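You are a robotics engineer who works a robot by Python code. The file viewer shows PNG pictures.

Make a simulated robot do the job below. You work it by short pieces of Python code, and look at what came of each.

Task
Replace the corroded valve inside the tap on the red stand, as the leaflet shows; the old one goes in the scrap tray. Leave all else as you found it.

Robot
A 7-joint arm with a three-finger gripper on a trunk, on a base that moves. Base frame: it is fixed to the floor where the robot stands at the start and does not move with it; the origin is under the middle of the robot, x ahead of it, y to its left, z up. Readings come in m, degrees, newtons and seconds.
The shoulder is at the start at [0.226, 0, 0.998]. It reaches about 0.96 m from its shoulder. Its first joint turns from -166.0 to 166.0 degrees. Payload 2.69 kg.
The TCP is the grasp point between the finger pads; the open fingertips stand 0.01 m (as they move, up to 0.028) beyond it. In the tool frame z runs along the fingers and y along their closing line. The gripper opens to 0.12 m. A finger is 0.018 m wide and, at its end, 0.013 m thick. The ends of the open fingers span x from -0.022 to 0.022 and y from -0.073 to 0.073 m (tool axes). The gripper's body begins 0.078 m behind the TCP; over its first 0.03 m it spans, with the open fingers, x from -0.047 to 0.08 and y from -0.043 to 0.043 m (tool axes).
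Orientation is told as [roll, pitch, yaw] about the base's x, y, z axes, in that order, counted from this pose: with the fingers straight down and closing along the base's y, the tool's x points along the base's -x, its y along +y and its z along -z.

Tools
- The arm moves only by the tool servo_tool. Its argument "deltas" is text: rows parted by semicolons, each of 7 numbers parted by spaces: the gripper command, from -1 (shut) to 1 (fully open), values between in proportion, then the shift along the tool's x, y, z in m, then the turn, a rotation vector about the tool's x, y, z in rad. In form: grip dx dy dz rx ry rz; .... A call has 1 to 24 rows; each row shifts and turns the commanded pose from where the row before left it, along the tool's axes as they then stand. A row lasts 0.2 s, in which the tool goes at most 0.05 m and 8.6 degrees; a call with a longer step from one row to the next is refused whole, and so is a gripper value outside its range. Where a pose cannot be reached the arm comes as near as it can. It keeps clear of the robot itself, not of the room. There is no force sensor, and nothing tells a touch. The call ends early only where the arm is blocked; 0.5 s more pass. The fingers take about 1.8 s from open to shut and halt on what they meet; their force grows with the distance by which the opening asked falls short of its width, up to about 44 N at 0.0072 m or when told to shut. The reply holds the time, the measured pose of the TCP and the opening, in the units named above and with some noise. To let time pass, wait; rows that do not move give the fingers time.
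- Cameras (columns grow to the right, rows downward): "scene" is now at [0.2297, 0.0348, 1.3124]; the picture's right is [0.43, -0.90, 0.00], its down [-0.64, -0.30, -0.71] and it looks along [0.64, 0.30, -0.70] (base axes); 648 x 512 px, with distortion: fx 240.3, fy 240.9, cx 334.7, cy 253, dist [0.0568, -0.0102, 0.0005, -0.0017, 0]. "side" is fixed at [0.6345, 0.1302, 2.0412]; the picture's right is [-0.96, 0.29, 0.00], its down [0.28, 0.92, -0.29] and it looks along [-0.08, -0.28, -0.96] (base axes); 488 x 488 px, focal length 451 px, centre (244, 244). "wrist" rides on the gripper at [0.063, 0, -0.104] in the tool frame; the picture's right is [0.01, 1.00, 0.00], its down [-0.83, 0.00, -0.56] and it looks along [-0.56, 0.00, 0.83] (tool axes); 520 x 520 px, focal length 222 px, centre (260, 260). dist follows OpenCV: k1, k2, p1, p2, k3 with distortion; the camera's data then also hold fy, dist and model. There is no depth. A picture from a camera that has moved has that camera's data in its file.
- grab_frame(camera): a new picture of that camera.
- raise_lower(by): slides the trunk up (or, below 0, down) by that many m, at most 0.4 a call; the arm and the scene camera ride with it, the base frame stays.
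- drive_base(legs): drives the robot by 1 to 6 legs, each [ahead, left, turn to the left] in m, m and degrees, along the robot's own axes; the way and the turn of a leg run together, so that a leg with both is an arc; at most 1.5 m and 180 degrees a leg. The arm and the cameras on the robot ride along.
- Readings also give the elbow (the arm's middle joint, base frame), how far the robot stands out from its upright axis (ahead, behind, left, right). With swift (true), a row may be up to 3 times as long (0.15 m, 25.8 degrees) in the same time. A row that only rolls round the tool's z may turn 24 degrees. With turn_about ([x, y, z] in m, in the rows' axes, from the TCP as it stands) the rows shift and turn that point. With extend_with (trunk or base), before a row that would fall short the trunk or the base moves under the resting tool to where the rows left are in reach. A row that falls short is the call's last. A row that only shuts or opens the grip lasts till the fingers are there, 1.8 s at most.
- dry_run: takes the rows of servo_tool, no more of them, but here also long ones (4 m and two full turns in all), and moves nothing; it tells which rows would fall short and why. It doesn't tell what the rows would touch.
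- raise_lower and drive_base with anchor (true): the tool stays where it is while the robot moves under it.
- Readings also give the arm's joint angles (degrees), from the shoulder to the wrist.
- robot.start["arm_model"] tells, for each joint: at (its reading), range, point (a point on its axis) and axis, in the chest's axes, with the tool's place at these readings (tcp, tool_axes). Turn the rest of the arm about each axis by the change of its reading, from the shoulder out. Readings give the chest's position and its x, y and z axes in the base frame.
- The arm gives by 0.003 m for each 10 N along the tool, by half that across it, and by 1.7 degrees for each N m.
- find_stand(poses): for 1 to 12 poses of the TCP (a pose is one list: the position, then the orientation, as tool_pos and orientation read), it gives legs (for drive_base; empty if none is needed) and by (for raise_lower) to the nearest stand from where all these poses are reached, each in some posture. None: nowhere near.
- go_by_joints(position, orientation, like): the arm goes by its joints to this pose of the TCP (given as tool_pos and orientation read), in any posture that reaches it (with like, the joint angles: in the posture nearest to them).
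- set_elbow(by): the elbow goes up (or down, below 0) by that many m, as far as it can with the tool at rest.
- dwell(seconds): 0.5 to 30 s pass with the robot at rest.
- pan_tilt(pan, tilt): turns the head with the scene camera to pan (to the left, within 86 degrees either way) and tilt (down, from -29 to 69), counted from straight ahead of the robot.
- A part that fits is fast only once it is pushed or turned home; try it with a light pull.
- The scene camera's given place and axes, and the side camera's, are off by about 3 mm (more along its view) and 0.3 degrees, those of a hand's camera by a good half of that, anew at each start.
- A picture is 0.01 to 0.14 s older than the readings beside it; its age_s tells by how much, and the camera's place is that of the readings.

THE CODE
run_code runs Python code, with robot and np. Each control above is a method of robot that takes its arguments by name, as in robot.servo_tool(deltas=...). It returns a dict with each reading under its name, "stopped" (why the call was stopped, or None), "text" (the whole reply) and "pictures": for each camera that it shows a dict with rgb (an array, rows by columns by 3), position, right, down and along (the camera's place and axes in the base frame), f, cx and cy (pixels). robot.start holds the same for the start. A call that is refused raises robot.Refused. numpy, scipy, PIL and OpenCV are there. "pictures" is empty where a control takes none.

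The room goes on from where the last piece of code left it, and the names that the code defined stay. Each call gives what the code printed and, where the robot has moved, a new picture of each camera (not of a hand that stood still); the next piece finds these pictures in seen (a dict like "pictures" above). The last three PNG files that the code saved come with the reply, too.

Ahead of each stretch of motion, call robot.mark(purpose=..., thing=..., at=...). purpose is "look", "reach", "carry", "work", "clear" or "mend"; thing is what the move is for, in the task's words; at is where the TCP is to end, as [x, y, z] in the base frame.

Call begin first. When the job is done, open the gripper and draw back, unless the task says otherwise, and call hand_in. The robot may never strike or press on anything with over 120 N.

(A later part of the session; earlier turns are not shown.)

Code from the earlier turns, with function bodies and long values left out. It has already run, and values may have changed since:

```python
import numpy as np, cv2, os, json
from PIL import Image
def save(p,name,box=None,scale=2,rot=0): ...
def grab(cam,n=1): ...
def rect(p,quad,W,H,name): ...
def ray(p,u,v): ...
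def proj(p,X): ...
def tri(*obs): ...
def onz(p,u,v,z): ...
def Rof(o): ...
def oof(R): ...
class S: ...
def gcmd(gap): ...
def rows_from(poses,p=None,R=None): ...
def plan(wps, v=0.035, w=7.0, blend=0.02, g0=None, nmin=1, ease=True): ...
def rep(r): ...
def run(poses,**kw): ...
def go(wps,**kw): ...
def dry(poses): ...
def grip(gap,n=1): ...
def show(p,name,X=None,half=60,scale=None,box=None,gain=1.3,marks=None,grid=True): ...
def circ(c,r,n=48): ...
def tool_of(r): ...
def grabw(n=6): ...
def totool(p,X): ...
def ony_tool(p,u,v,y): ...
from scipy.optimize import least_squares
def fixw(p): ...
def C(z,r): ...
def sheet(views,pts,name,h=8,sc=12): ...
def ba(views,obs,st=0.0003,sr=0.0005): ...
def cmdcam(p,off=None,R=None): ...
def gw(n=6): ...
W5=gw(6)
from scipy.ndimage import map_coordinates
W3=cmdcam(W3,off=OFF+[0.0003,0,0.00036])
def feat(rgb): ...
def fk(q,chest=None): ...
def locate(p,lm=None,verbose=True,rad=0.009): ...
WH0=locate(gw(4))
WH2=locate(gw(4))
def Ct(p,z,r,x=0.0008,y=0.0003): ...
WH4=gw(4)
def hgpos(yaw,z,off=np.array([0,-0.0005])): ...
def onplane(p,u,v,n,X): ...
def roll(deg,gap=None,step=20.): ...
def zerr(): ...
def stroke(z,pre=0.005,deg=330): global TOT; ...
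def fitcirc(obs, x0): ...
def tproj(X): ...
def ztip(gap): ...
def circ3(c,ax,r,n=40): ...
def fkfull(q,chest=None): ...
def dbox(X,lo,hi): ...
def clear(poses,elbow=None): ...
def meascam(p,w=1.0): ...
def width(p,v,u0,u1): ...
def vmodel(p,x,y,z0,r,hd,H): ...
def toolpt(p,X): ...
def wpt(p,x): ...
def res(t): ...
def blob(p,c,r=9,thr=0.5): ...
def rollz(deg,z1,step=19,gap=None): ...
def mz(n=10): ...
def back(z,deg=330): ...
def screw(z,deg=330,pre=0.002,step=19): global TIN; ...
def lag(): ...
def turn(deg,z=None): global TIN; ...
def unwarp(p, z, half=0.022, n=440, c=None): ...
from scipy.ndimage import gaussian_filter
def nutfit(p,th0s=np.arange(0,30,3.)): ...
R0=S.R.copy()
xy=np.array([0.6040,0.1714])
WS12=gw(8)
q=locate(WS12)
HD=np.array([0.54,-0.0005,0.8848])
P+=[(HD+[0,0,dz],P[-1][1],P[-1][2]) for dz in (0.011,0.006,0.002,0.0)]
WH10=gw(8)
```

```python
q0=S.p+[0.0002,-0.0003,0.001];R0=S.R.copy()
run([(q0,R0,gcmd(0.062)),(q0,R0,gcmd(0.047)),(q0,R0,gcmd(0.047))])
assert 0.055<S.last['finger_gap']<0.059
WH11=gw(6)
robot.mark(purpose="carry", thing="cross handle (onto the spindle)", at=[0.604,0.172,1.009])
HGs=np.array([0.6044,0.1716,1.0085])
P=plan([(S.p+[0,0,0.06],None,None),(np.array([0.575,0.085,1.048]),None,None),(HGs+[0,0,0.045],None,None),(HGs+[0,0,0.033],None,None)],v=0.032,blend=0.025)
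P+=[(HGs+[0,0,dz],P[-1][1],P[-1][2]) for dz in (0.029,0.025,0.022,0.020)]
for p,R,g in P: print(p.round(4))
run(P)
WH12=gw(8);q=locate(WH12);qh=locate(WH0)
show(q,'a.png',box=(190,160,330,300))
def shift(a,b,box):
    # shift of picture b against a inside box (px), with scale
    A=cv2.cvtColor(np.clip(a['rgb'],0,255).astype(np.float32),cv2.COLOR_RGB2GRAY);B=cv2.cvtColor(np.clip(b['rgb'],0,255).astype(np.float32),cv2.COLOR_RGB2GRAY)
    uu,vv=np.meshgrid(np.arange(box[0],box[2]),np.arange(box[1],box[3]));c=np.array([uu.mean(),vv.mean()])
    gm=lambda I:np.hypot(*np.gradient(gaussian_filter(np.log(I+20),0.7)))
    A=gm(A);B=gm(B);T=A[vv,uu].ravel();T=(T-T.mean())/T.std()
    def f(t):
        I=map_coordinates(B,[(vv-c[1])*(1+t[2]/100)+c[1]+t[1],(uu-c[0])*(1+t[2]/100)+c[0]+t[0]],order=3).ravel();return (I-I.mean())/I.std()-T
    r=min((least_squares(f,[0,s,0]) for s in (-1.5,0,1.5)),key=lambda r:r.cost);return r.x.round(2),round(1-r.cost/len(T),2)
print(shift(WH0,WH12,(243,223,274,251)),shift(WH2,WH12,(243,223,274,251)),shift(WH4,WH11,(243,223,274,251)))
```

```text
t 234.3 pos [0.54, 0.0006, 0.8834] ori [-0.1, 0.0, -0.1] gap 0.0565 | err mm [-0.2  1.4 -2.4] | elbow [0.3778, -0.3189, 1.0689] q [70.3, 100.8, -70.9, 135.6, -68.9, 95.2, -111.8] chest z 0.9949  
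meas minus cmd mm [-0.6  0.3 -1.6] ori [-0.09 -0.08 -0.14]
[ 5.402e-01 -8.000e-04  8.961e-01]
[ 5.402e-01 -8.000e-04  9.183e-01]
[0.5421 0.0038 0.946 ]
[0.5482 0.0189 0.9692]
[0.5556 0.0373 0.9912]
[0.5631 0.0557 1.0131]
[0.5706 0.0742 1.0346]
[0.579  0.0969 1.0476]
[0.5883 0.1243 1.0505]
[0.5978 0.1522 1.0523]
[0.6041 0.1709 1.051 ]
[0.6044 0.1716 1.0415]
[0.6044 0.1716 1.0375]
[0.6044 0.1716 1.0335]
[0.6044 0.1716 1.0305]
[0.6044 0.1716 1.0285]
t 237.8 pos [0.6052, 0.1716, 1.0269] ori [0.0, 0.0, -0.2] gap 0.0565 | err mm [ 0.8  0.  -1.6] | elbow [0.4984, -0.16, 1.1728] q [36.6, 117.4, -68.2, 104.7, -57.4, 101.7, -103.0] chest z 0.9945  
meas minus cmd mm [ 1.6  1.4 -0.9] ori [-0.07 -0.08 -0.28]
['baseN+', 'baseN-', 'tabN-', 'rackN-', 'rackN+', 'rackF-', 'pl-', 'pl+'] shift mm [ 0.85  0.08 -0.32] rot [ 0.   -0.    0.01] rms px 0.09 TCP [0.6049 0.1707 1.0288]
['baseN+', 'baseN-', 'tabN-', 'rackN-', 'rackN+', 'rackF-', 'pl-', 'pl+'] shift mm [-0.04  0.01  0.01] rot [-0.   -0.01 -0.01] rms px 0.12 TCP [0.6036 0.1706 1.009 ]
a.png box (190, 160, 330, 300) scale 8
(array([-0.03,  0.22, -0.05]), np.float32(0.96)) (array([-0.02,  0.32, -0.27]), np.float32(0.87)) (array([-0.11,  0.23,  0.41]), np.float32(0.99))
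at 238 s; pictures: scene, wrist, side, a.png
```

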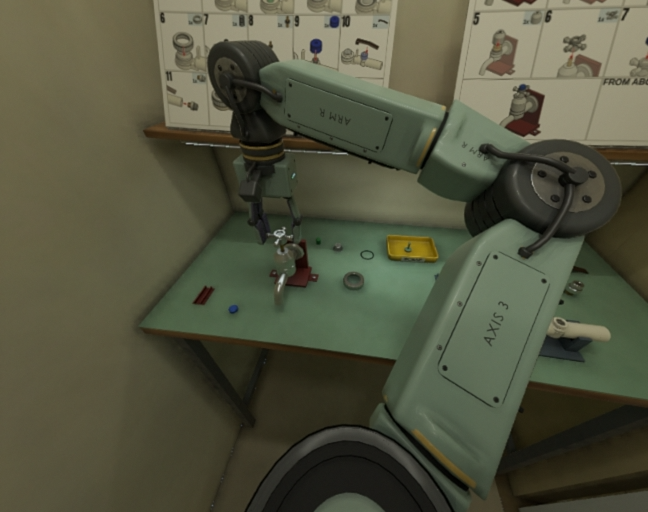

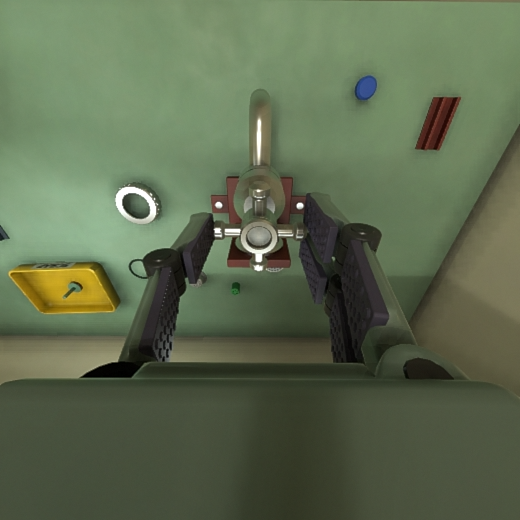

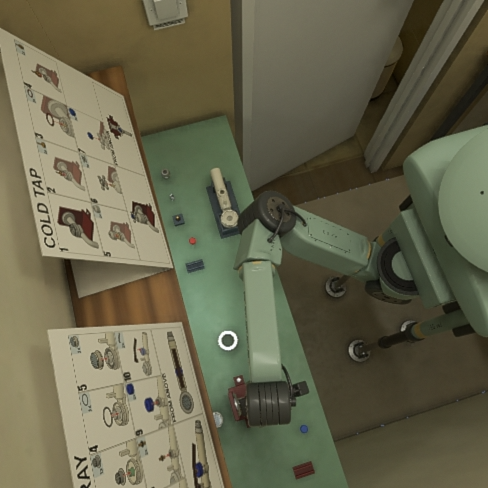

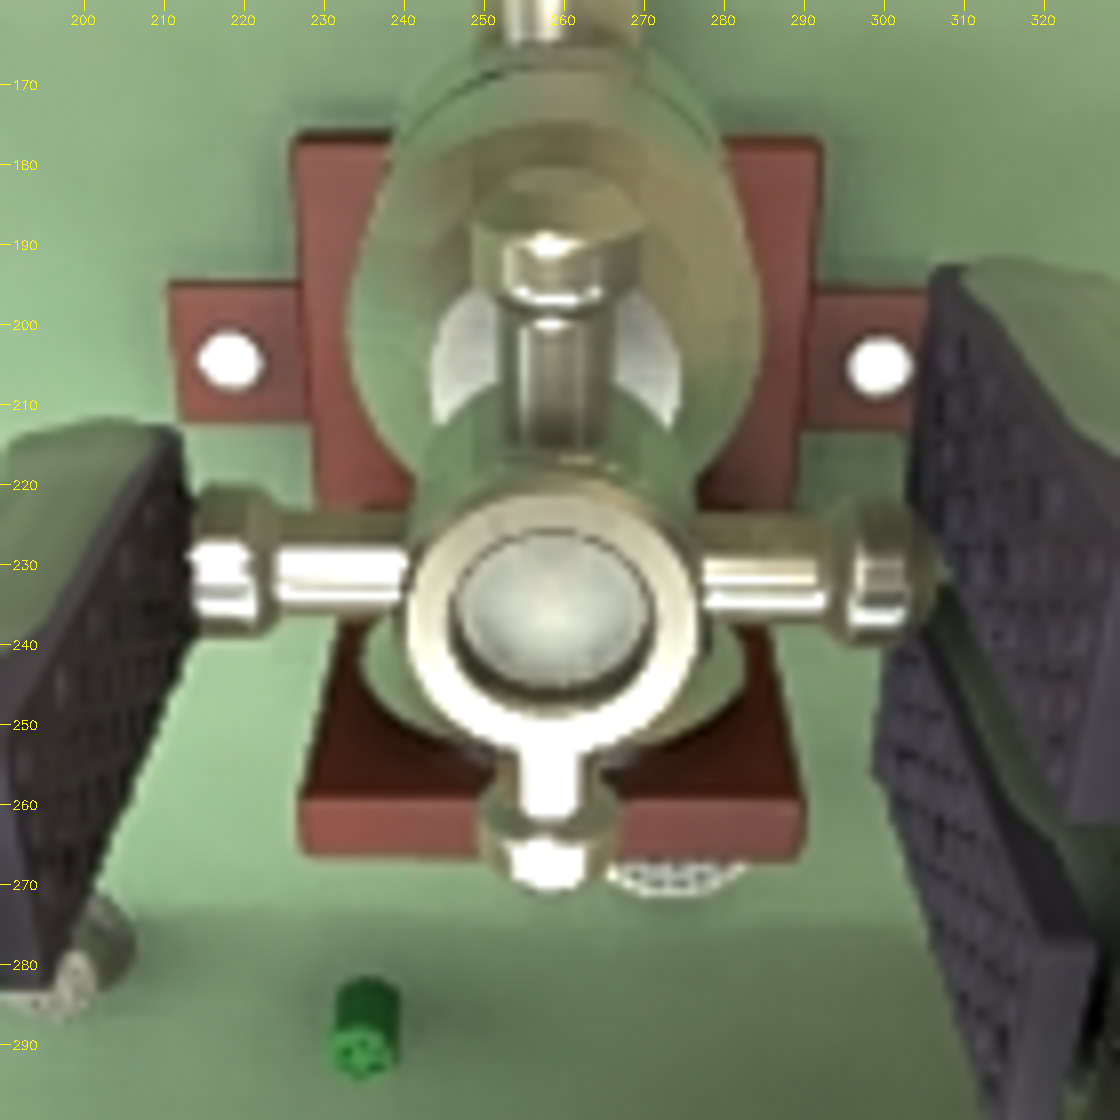

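```python
xy=np.array([0.6034,0.1716])
run([(np.r_[xy,z],R0,S.g) for z in (1.027,1.0255)])
WH13=gw(8);q=locate(WH13)
```

```text
t 238.5 pos [0.6032, 0.1711, 1.0239] ori [0.0, 0.0, -0.1] gap 0.0565 | err mm [-0.2 -0.5 -1.6] | elbow [0.4964, -0.1626, 1.1644] q [36.8, 117.2, -68.2, 105.4, -57.5, 101.3, -102.7] chest z 0.9945  
meas minus cmd mm [-0.9  0.6 -0.4] ori [ 0.04 -0.1  -0.16]
['baseN+', 'baseN-', 'tabN-', 'rackN-', 'rackN+', 'rackF-', 'pl-', 'pl+'] shift mm [-0.16 -0.27 -0.53] rot [-0.02 -0.   -0.02] rms px 0.13 TCP [0.6028 0.1703 1.0256]
at 239 s; pictures: scene, wrist, side
```

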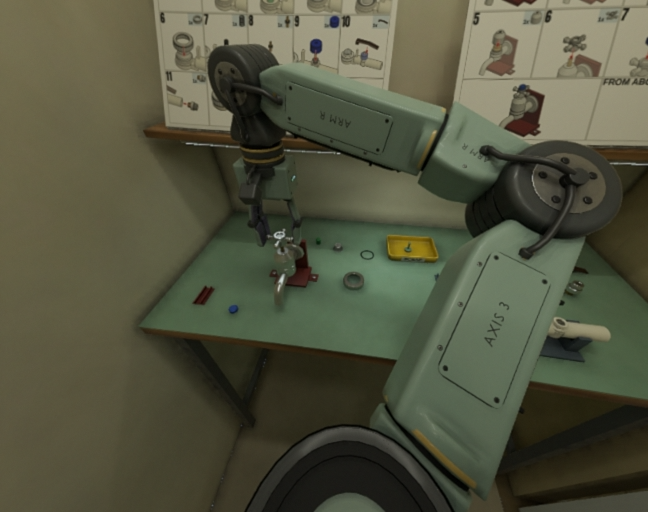

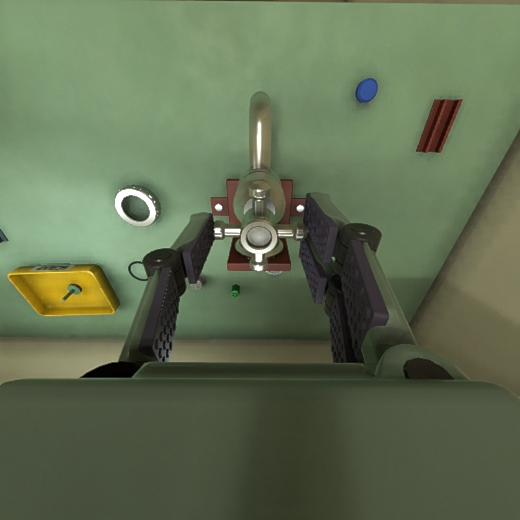

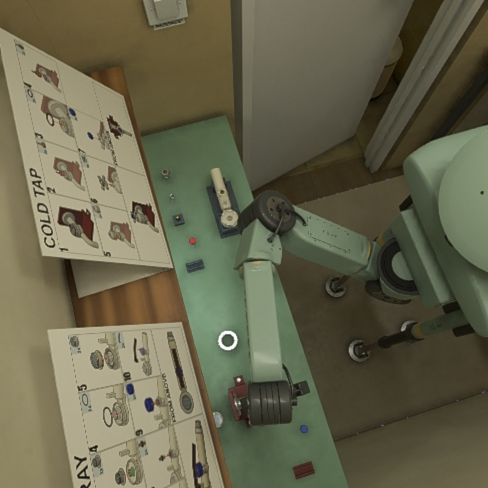

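```python
xy=np.array([0.6038,0.1718])
run([(np.r_[xy,z],R0,S.g) for z in (1.025,1.023,1.0205,1.018)])
WH14=gw(8);q=locate(WH14);print(shift(WH12,WH14,(243,223,274,251)))
```

```text
t 239.6 pos [0.6047, 0.1726, 1.0166] ori [0.0, 0.1, -0.2] gap 0.0565 | err mm [ 0.9  0.8 -1.4] | elbow [0.4983, -0.1641, 1.167] q [36.8, 116.6, -68.9, 106.1, -58.1, 100.6, -102.5] chest z 0.9945  
meas minus cmd mm [ 0.1 -0.1 -1.5] ori [ 0.08  0.07 -0.14]
['baseN+', 'baseN-', 'tabN-', 'rackN-', 'rackN+', 'rackF-', 'pl-', 'pl+'] shift mm [ 0.79 -0.02 -1.4 ] rot [-0.02 -0.02 -0.06] rms px 0.13 TCP [0.6042 0.1708 1.0172]
(array([-0.02,  0.04,  0.12]), np.float32(0.97))
at 240 s; pictures: scene, wrist, side
```

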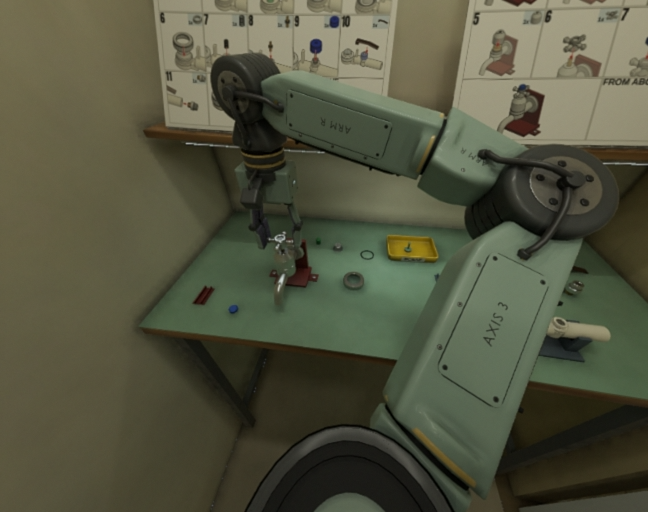

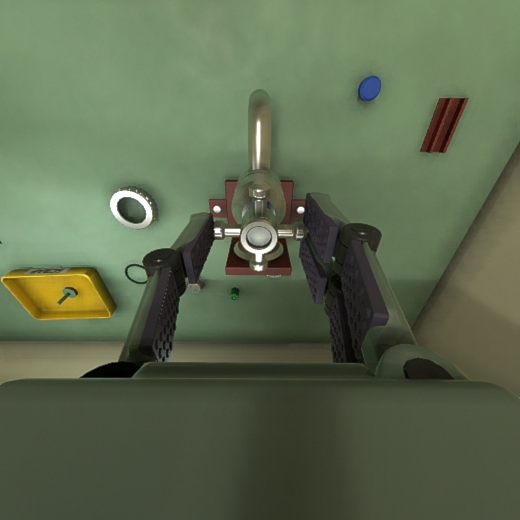

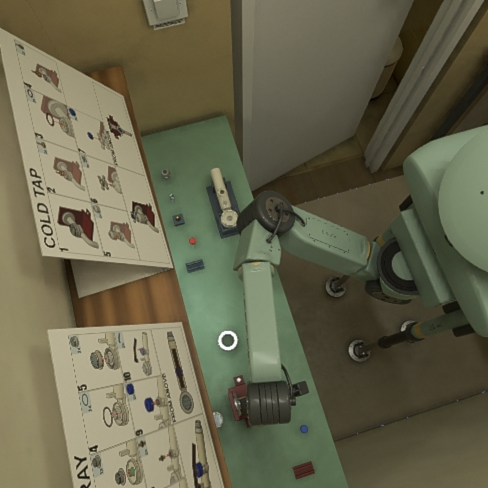

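```python
robot.mark(purpose="work", thing="cross handle (push home)", at=[0.604,0.172,1.008])
xy=np.array([0.6035,0.1717])
run([(np.r_[xy,z],R0,S.g) for z in (1.016,1.013,1.010,1.0075,1.0055,1.004)])
WH15=gw(8);q=locate(WH15);print(shift(WH0,WH15,(243,223,274,251)))
show(q,'a.png',box=(190,160,330,300))
```

```text
t 241.1 pos [0.6042, 0.1723, 1.0064] ori [-0.1, -0.1, -0.1] gap 0.0565 | err mm [0.7 0.6 2.4] | elbow [0.4994, -0.164, 1.164] q [36.9, 115.9, -69.6, 107.2, -59.0, 99.9, -102.1] chest z 0.9934  
meas minus cmd mm [0.  1.  4.1] ori [-0.05 -0.12 -0.18]
['baseN+', 'baseN-', 'tabN-', 'rackN-', 'rackN+', 'rackF-', 'pl-', 'pl+'] shift mm [ 0.57 -0.28  3.79] rot [-0.03 -0.02 -0.  ] rms px 0.15 TCP [0.6037 0.1704 1.0084]
(array([-0.06,  0.26,  0.41]), np.float32(0.99))
a.png box (190, 160, 330, 300) scale 8
at 241 s; pictures: scene, wrist, side, a.png
```

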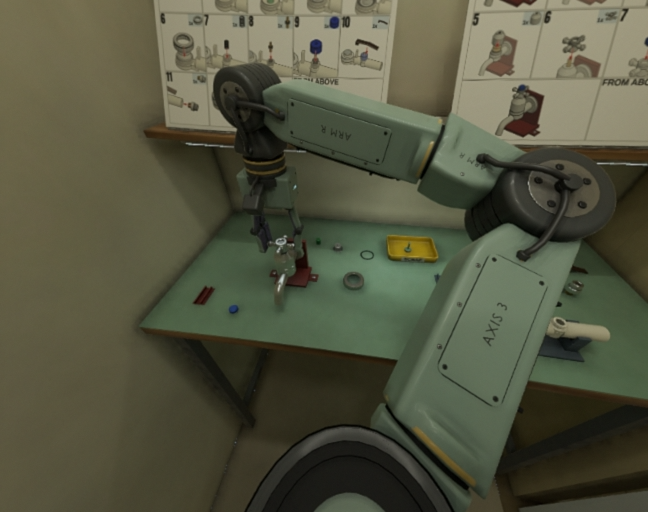

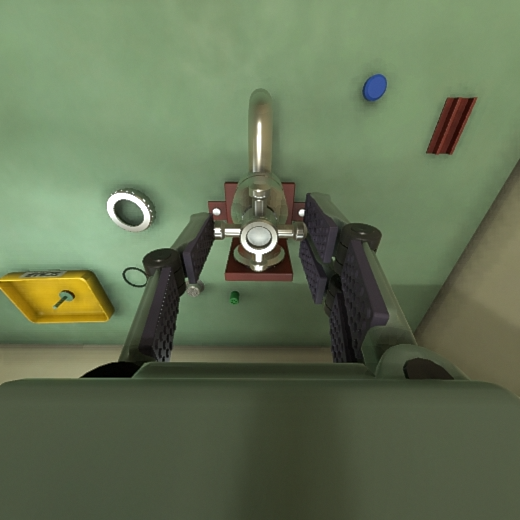

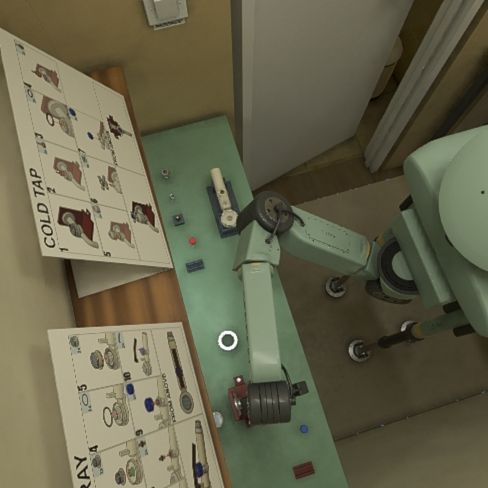

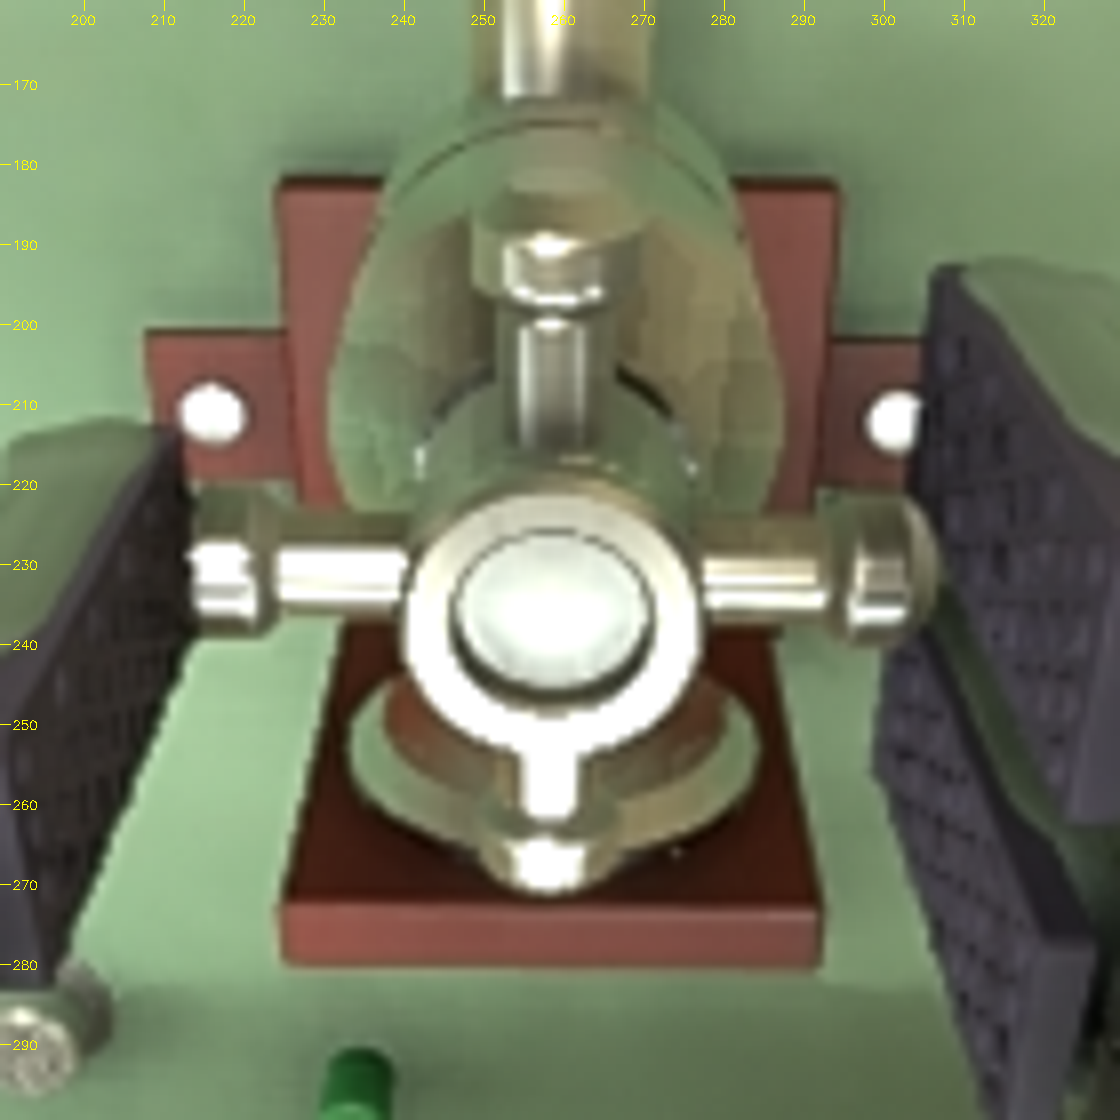

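```python
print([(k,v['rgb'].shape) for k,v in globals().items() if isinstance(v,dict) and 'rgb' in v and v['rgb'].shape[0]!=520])
import os;print(os.listdir('.'))
sd=grab('side',10)
im=Image.fromarray(np.clip(sd['rgb']*1.3,0,255).astype(np.uint8)).crop((0,20,190,290)).resize((190*6,270*6),Image.LANCZOS).rotate(-107,expand=True,resample=Image.BICUBIC);im.resize((im.width*3//4,im.height*3//4),Image.LANCZOS).save('a.png')
sc=grab('scene',10);show(sc,'b.png',box=(450,0,648,145),grid=False)
```

```text
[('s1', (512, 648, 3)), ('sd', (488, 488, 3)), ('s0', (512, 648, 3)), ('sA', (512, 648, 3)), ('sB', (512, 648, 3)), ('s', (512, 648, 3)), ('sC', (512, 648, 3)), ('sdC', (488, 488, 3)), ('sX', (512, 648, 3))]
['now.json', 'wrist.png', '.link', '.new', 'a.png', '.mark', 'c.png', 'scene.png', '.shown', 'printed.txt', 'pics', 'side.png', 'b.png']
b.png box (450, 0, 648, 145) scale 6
at 241 s; pictures: a.png, b.png
```

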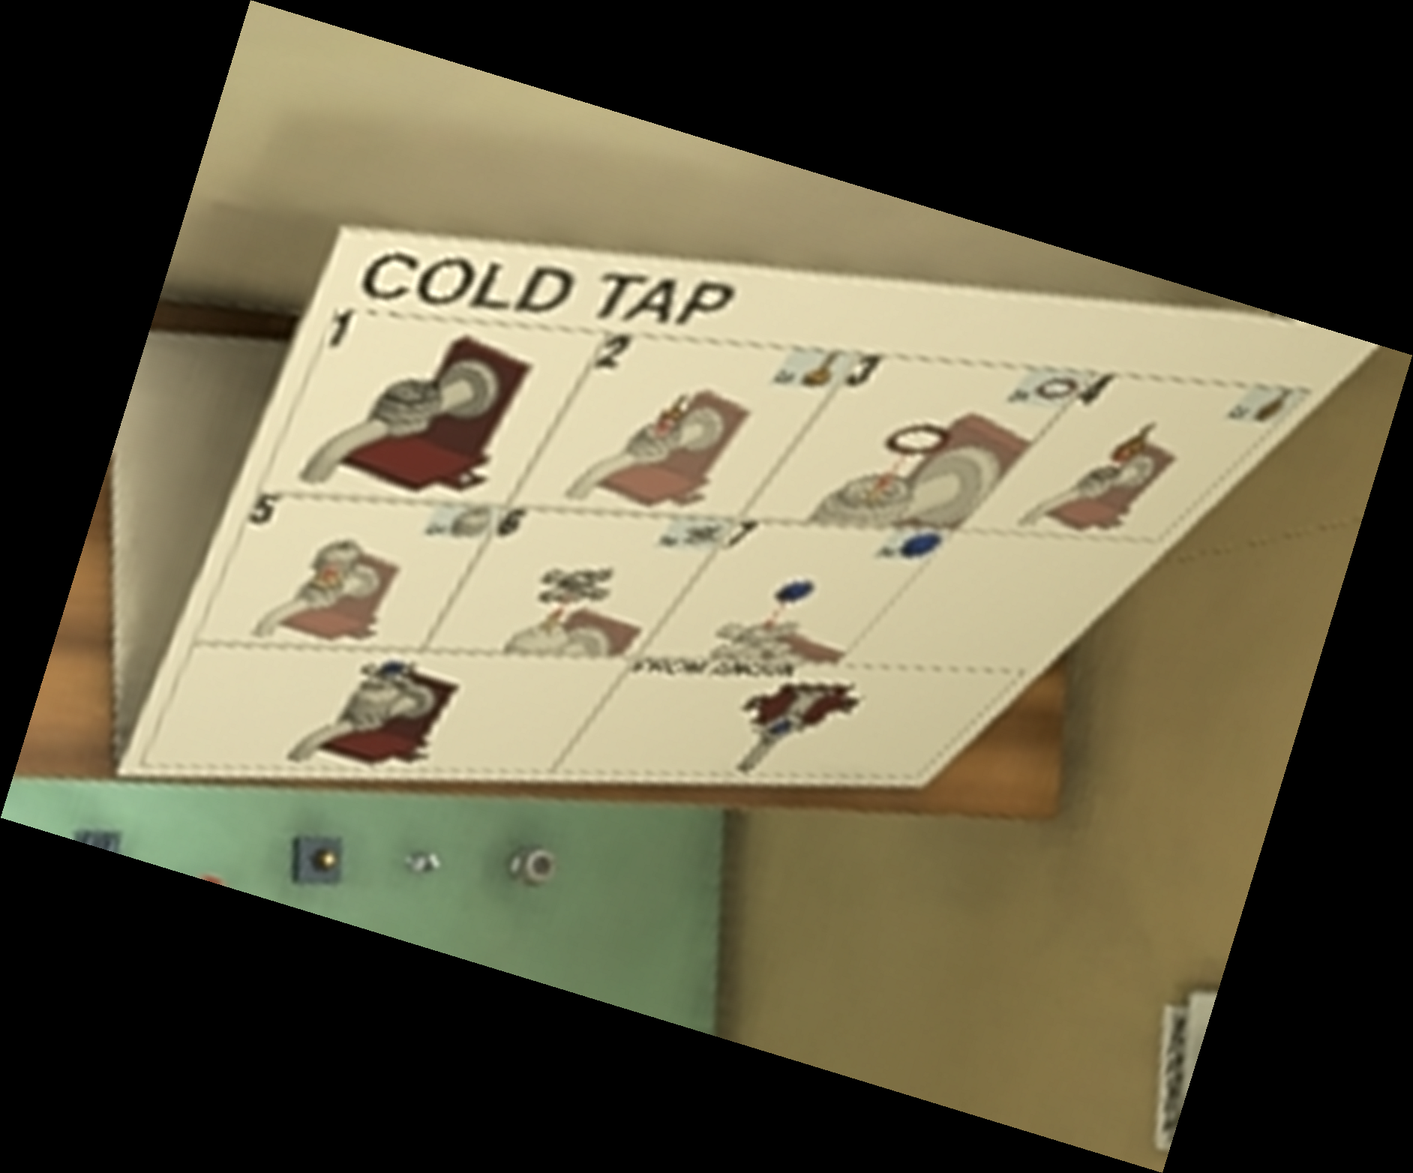

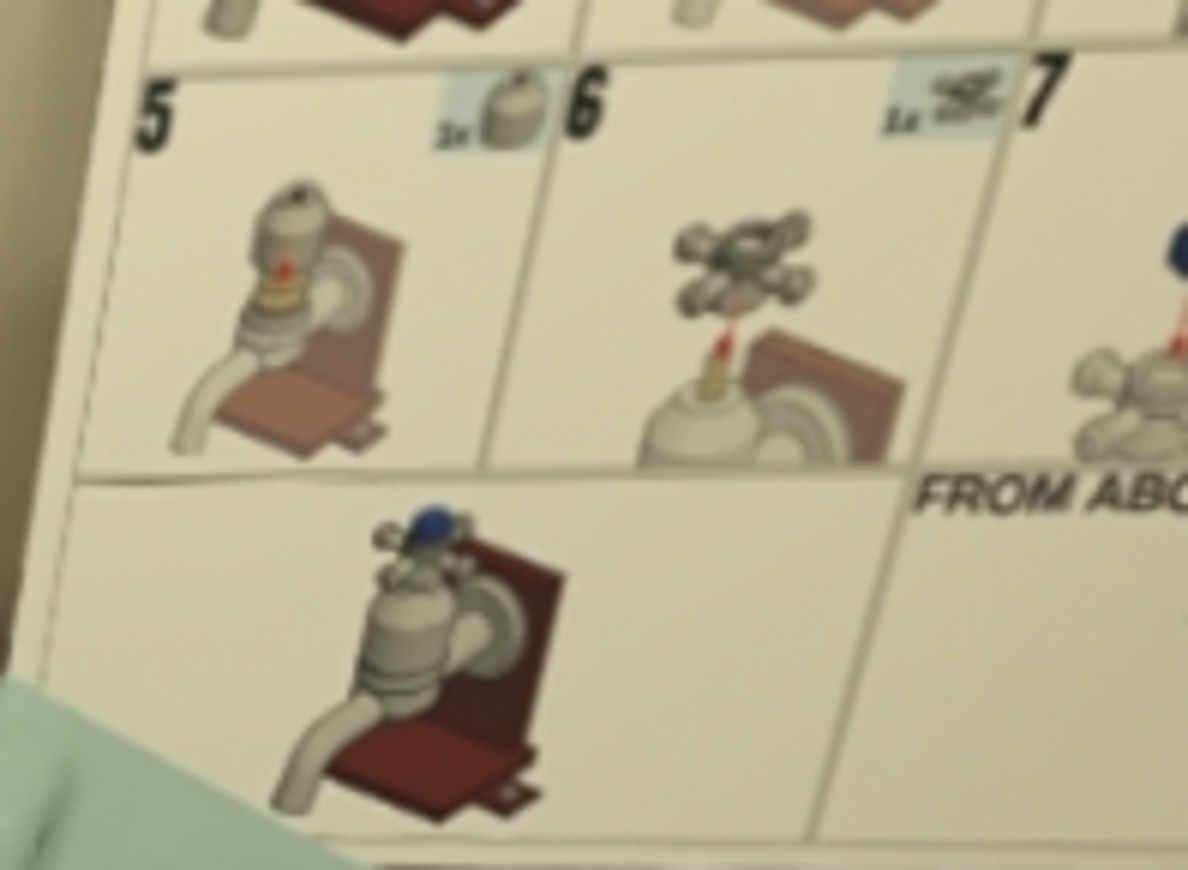

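```python
robot.mark(purpose="work", thing="cross handle (light pull to try it)", at=[0.604,0.172,1.009])
run([(np.r_[xy,z],R0,S.g) for z in (1.0075,1.0095,1.0105)])
WH16=gw(10);q=locate(WH16);print(shift(WH0,WH16,(243,223,274,251)))
```

```text
t 241.9 pos [0.6044, 0.1724, 1.0064] ori [-0.2, 0.0, -0.1] gap 0.0565 | err mm [ 0.9  0.7 -4.1] | elbow [0.4989, -0.1647, 1.162] q [36.9, 116.0, -69.5, 107.1, -58.8, 100.1, -102.1] chest z 0.9932  
meas minus cmd mm [ 0.1  1.  -2.4] ori [-0.15 -0.01 -0.19]
['baseN+', 'baseN-', 'tabN-', 'rackN-', 'rackN+', 'rackF-', 'pl-', 'pl+'] shift mm [ 0.61 -0.13 -2.47] rot [-0.03 -0.03 -0.02] rms px 0.15 TCP [0.6037 0.1706 1.0086]
(array([-0.06,  0.28,  0.36]), np.float32(0.99))
at 242 s; pictures: scene, wrist, side
```

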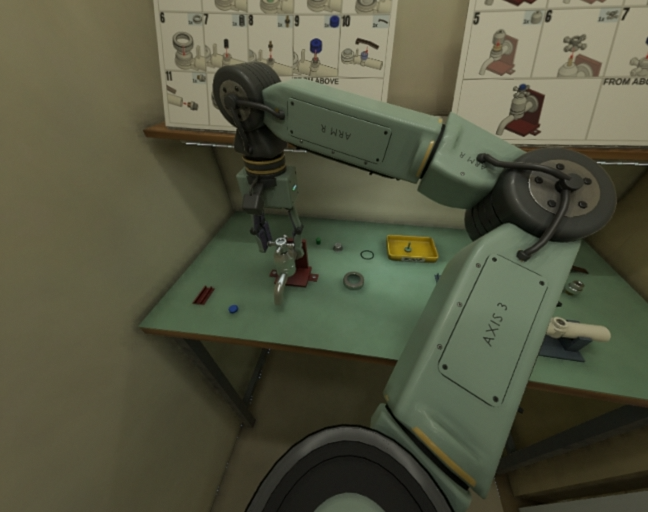

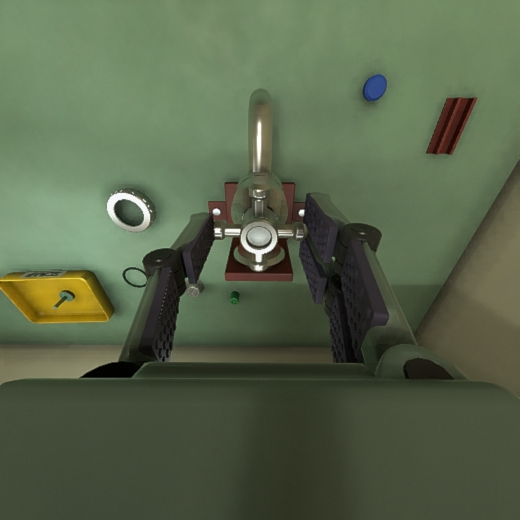

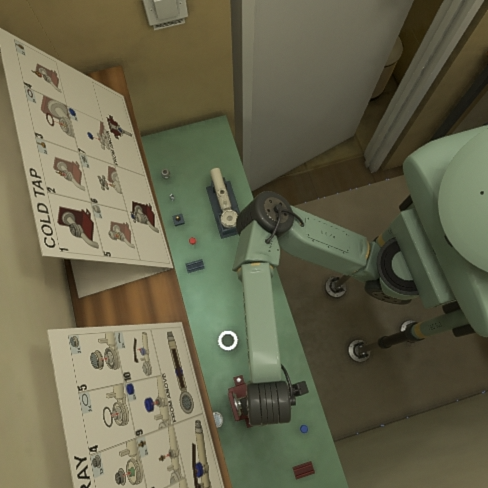

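```python
robot.mark(purpose="clear", thing="cross handle", at=[0.604,0.172,1.04])
run([(np.r_[xy,1.0085],R0,gcmd(0.06)),(np.r_[xy,1.0085],R0,gcmd(0.068))])
robot.mark(purpose="reach", thing="blue cap", at=[0.525,0.275,0.885])
CP=np.array([0.5243,0.2745,0.8853])
P=plan([(np.r_[xy,1.052],None,0.068),(np.array([0.55,0.245,1.035]),None,0.05),(CP+[0,0,0.07],None,0.034),(CP+[0,0,0.018],None,0.029)],v=0.03,blend=0.018)
P+=[(CP+[0,0,dz],P[-1][1],P[-1][2]) for dz in (0.011,0.006,0.002,0.0)]
for p,R,g in P: print(p.round(4),round((g+1)*0.06,3))
run(P)
WC10=gw(8)
show(WC10,'a.png',box=(220,190,300,270))
show(W3,'b.png',box=(220,190,300,270))
show(W5,'c.png',box=(220,190,300,270))
```

```text
t 242.6 pos [0.6049, 0.1743, 1.0075] ori [-0.2, 0.0, -0.1] gap 0.0678 | err mm [ 1.4  2.6 -1. ] | elbow [0.502, -0.1618, 1.1607] q [36.7, 116.0, -69.6, 107.0, -58.9, 100.0, -102.0] chest z 0.9934  
[0.6035 0.1717 1.018 ] 0.068
[0.6033 0.1719 1.038 ] 0.068
[0.5955 0.1826 1.0492] 0.065
[0.58   0.2039 1.0445] 0.06
[0.5643 0.2254 1.0395] 0.055
[0.5503 0.2443 1.0304] 0.05
[0.5414 0.2548 1.0084] 0.045
[0.5336 0.2638 0.9841] 0.04
[0.5264 0.2721 0.9595] 0.035
[0.5243 0.2745 0.9331] 0.032
[0.5243 0.2745 0.9128] 0.03
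[0.5243 0.2745 0.9033] 0.029
[0.5243 0.2745 0.8963] 0.029
[0.5243 0.2745 0.8913] 0.029
[0.5243 0.2745 0.8873] 0.029
[0.5243 0.2745 0.8853] 0.029
t 246.1 pos [0.526, 0.2746, 0.8829] ori [0.1, 0.1, -0.4] gap 0.0286 | err mm [ 1.7  0.1 -2.4] | elbow [0.5567, -0.0857, 1.1082] q [20.3, 107.9, -80.4, 119.1, -69.7, 89.4, -79.5] chest z 0.9933  
meas minus cmd mm [ 2.7  0.9 -1. ] ori [ 0.03  0.13 -0.34]
a.png box (220, 190, 300, 270) scale 15
b.png box (220, 190, 300, 270) scale 15
c.png box (220, 190, 300, 270) scale 15
at 246 s; pictures: scene, wrist, side, a.png, b.png, c.png
```

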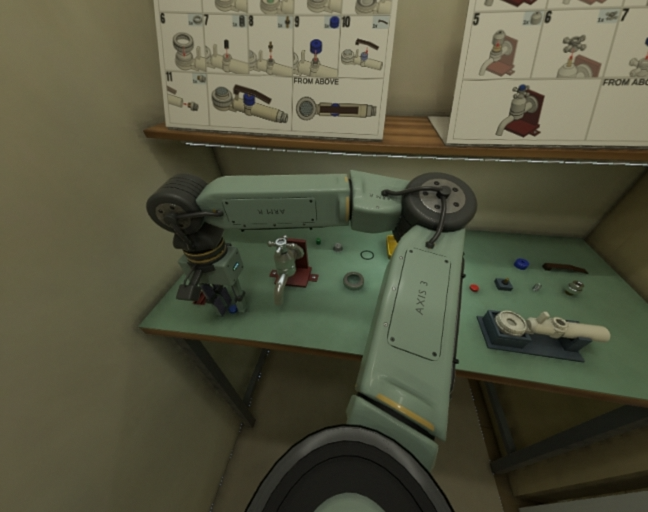

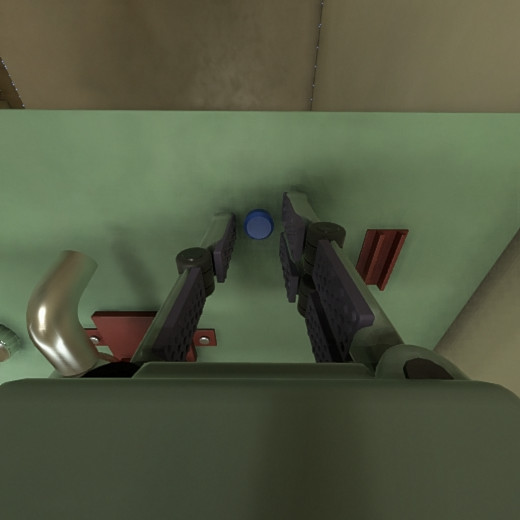

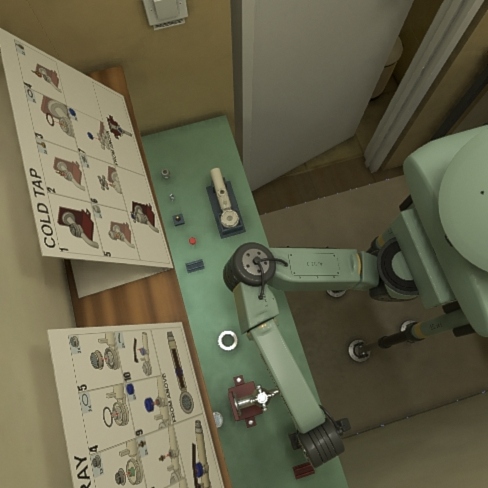

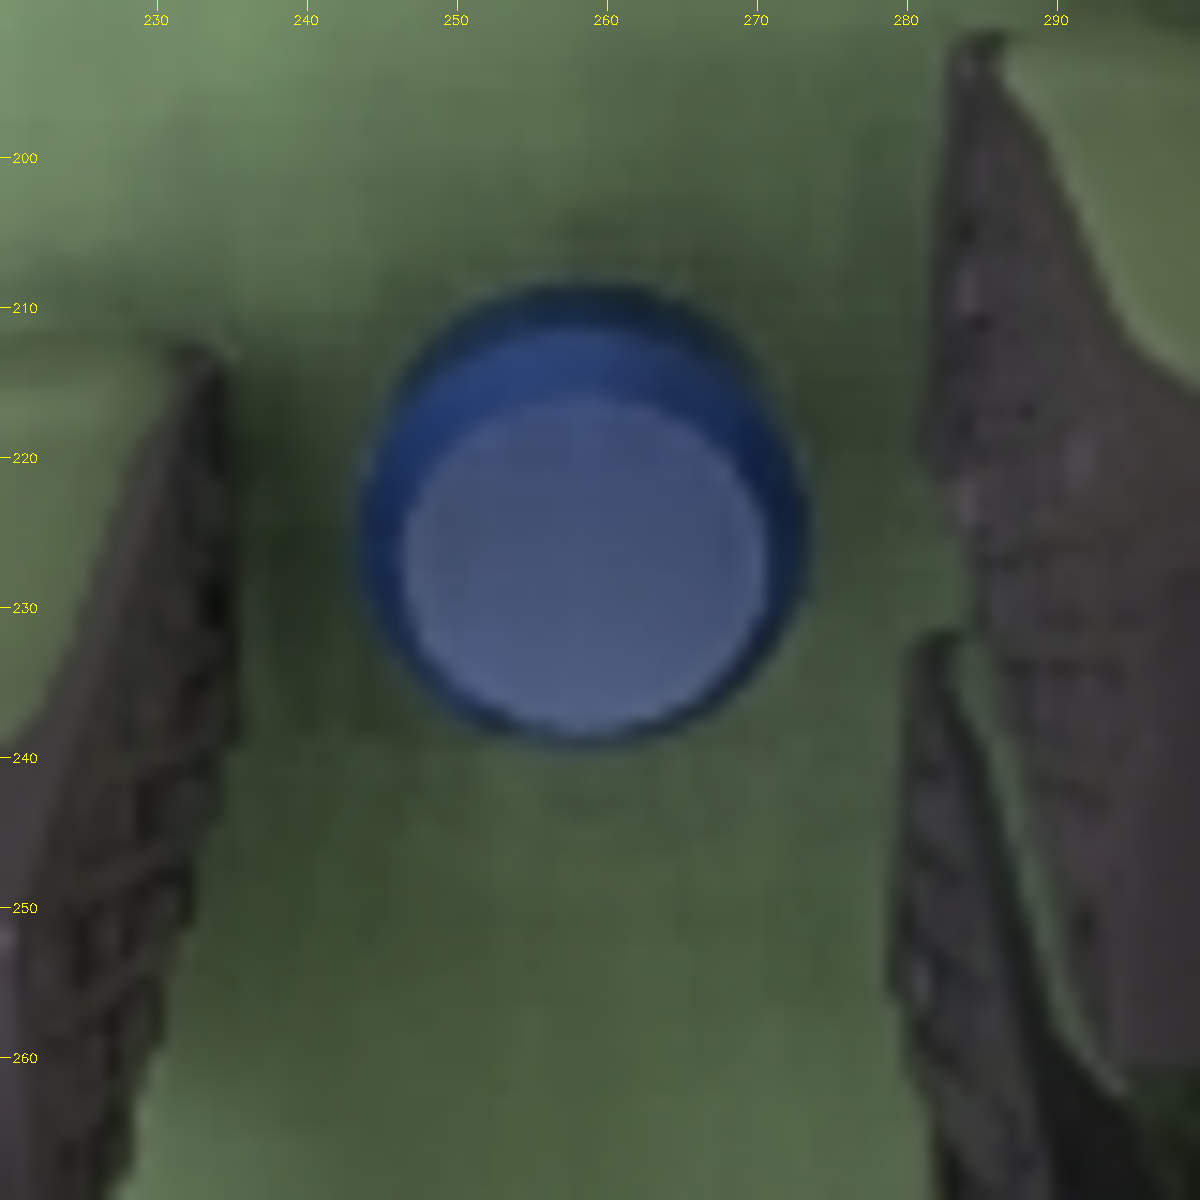

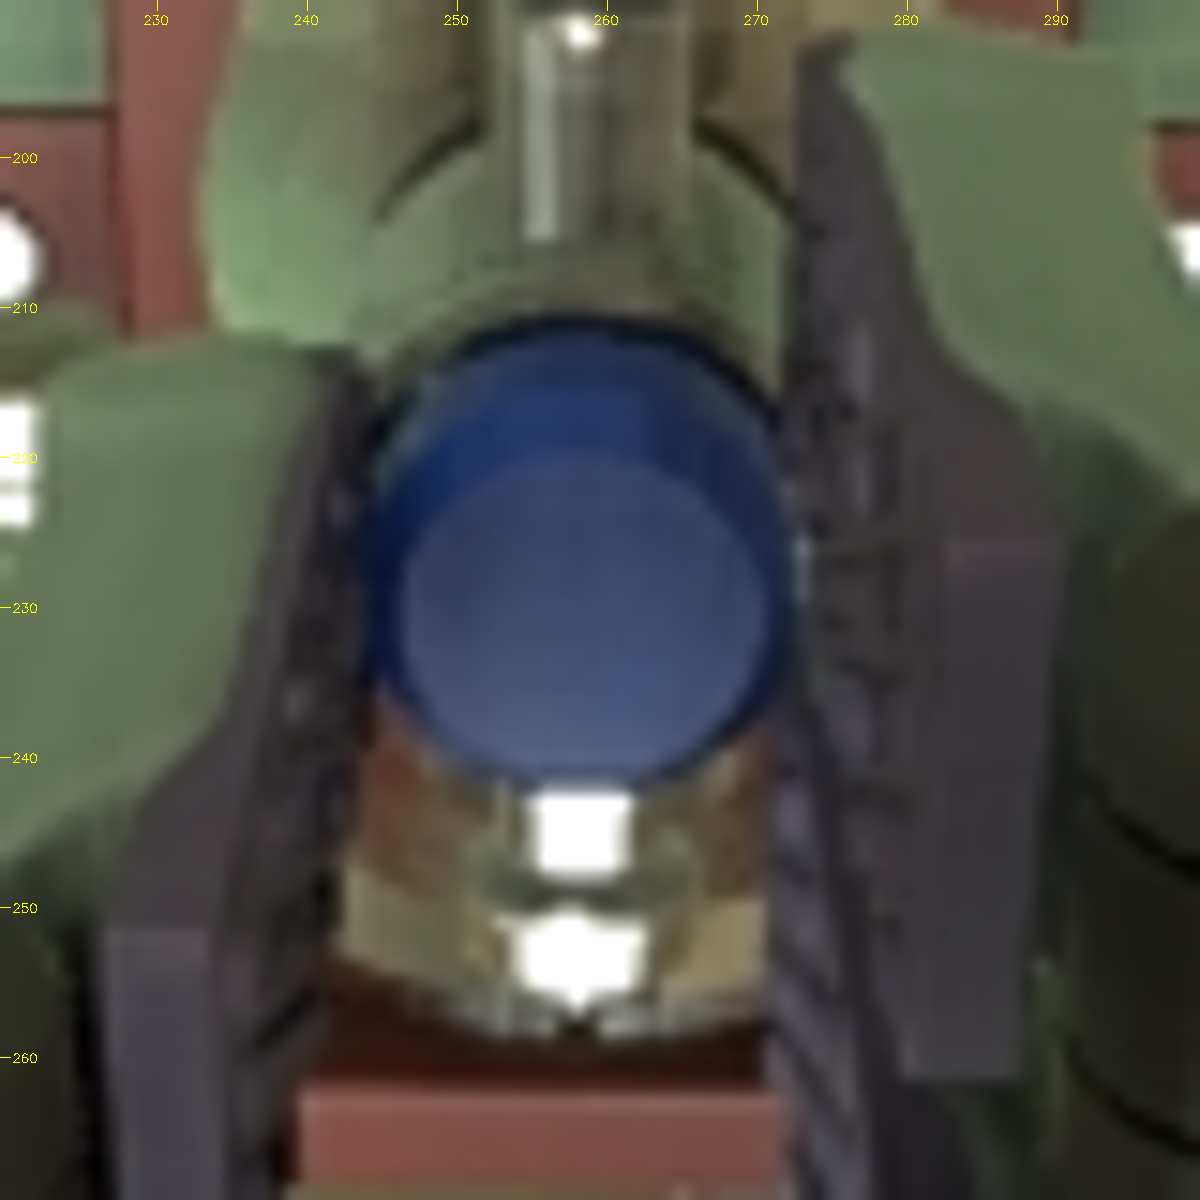

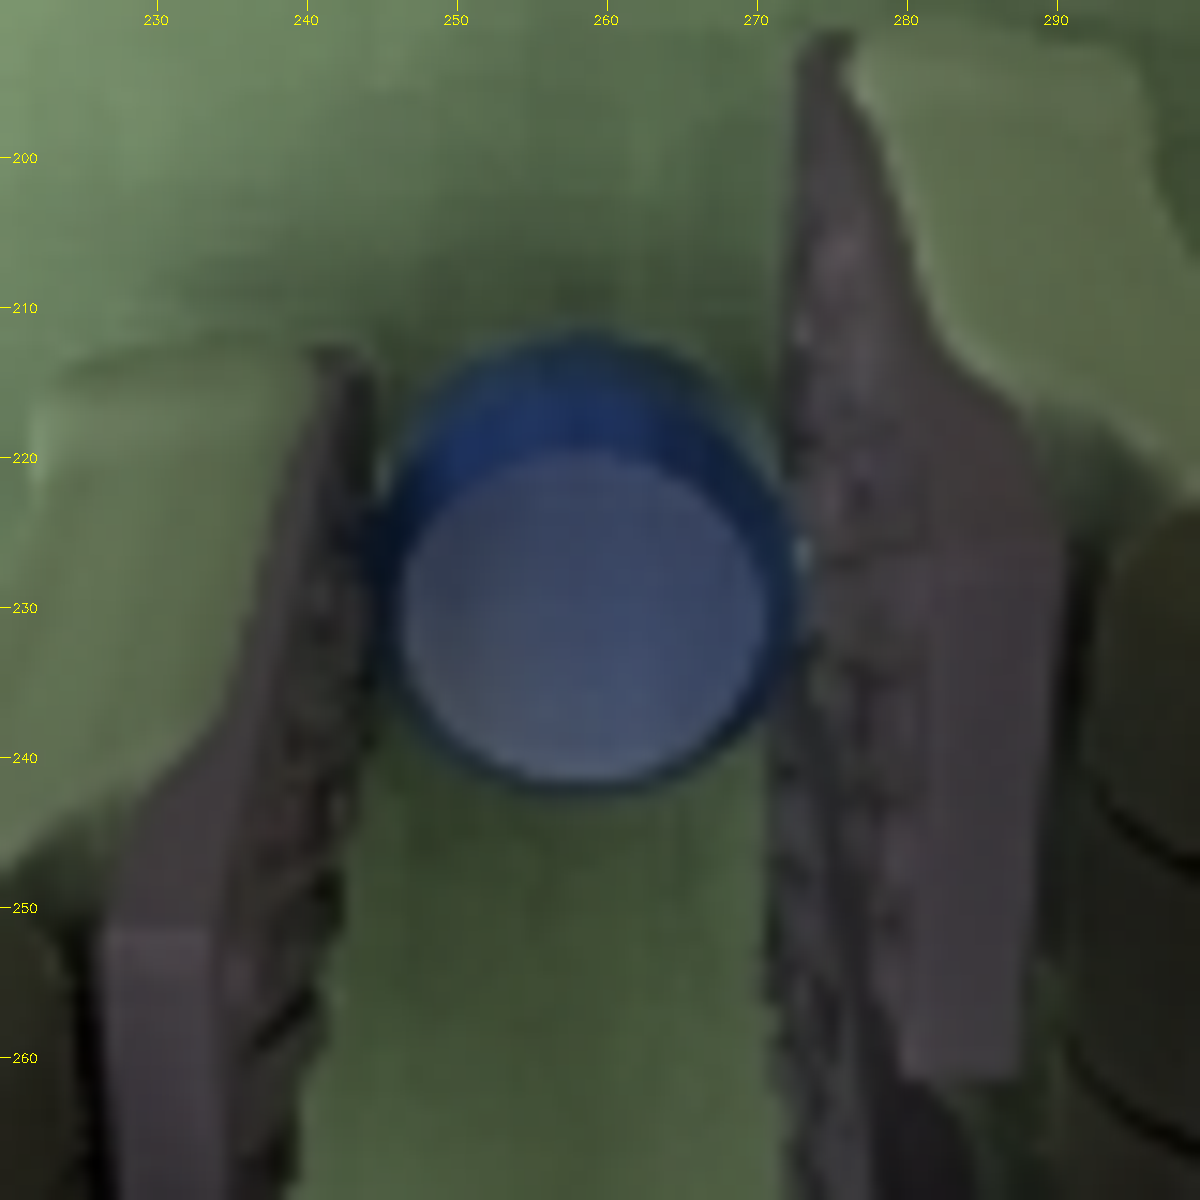

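```python
q0=S.p+[-0.0019,0.0,0.0002];R0=S.R.copy()
run([(q0,R0,gcmd(0.026)),(q0,R0,gcmd(0.024)),(q0,R0,gcmd(0.010)),(q0,R0,gcmd(0.010))])
WC11=gw(8)
show(WC11,'a.png',box=(220,190,300,270))
print(shift(W5,WC11,(246,213,271,245)))
```

```text
t 248.0 pos [0.5243, 0.2756, 0.8834] ori [0.1, 0.0, -0.4] gap 0.0186 | err mm [ 1.9  1.1 -2.1] | elbow [0.5553, -0.0845, 1.1094] q [20.2, 107.9, -80.3, 119.4, -69.7, 89.3, -79.1] chest z 0.9933  
meas minus cmd mm [ 2.1 -0.1 -1.3] ori [ 0.03  0.06 -0.35]
a.png box (220, 190, 300, 270) scale 15
(array([0.01, 0.66, 0.13]), np.float32(0.95))
at 248 s; pictures: scene, wrist, side, a.png
```

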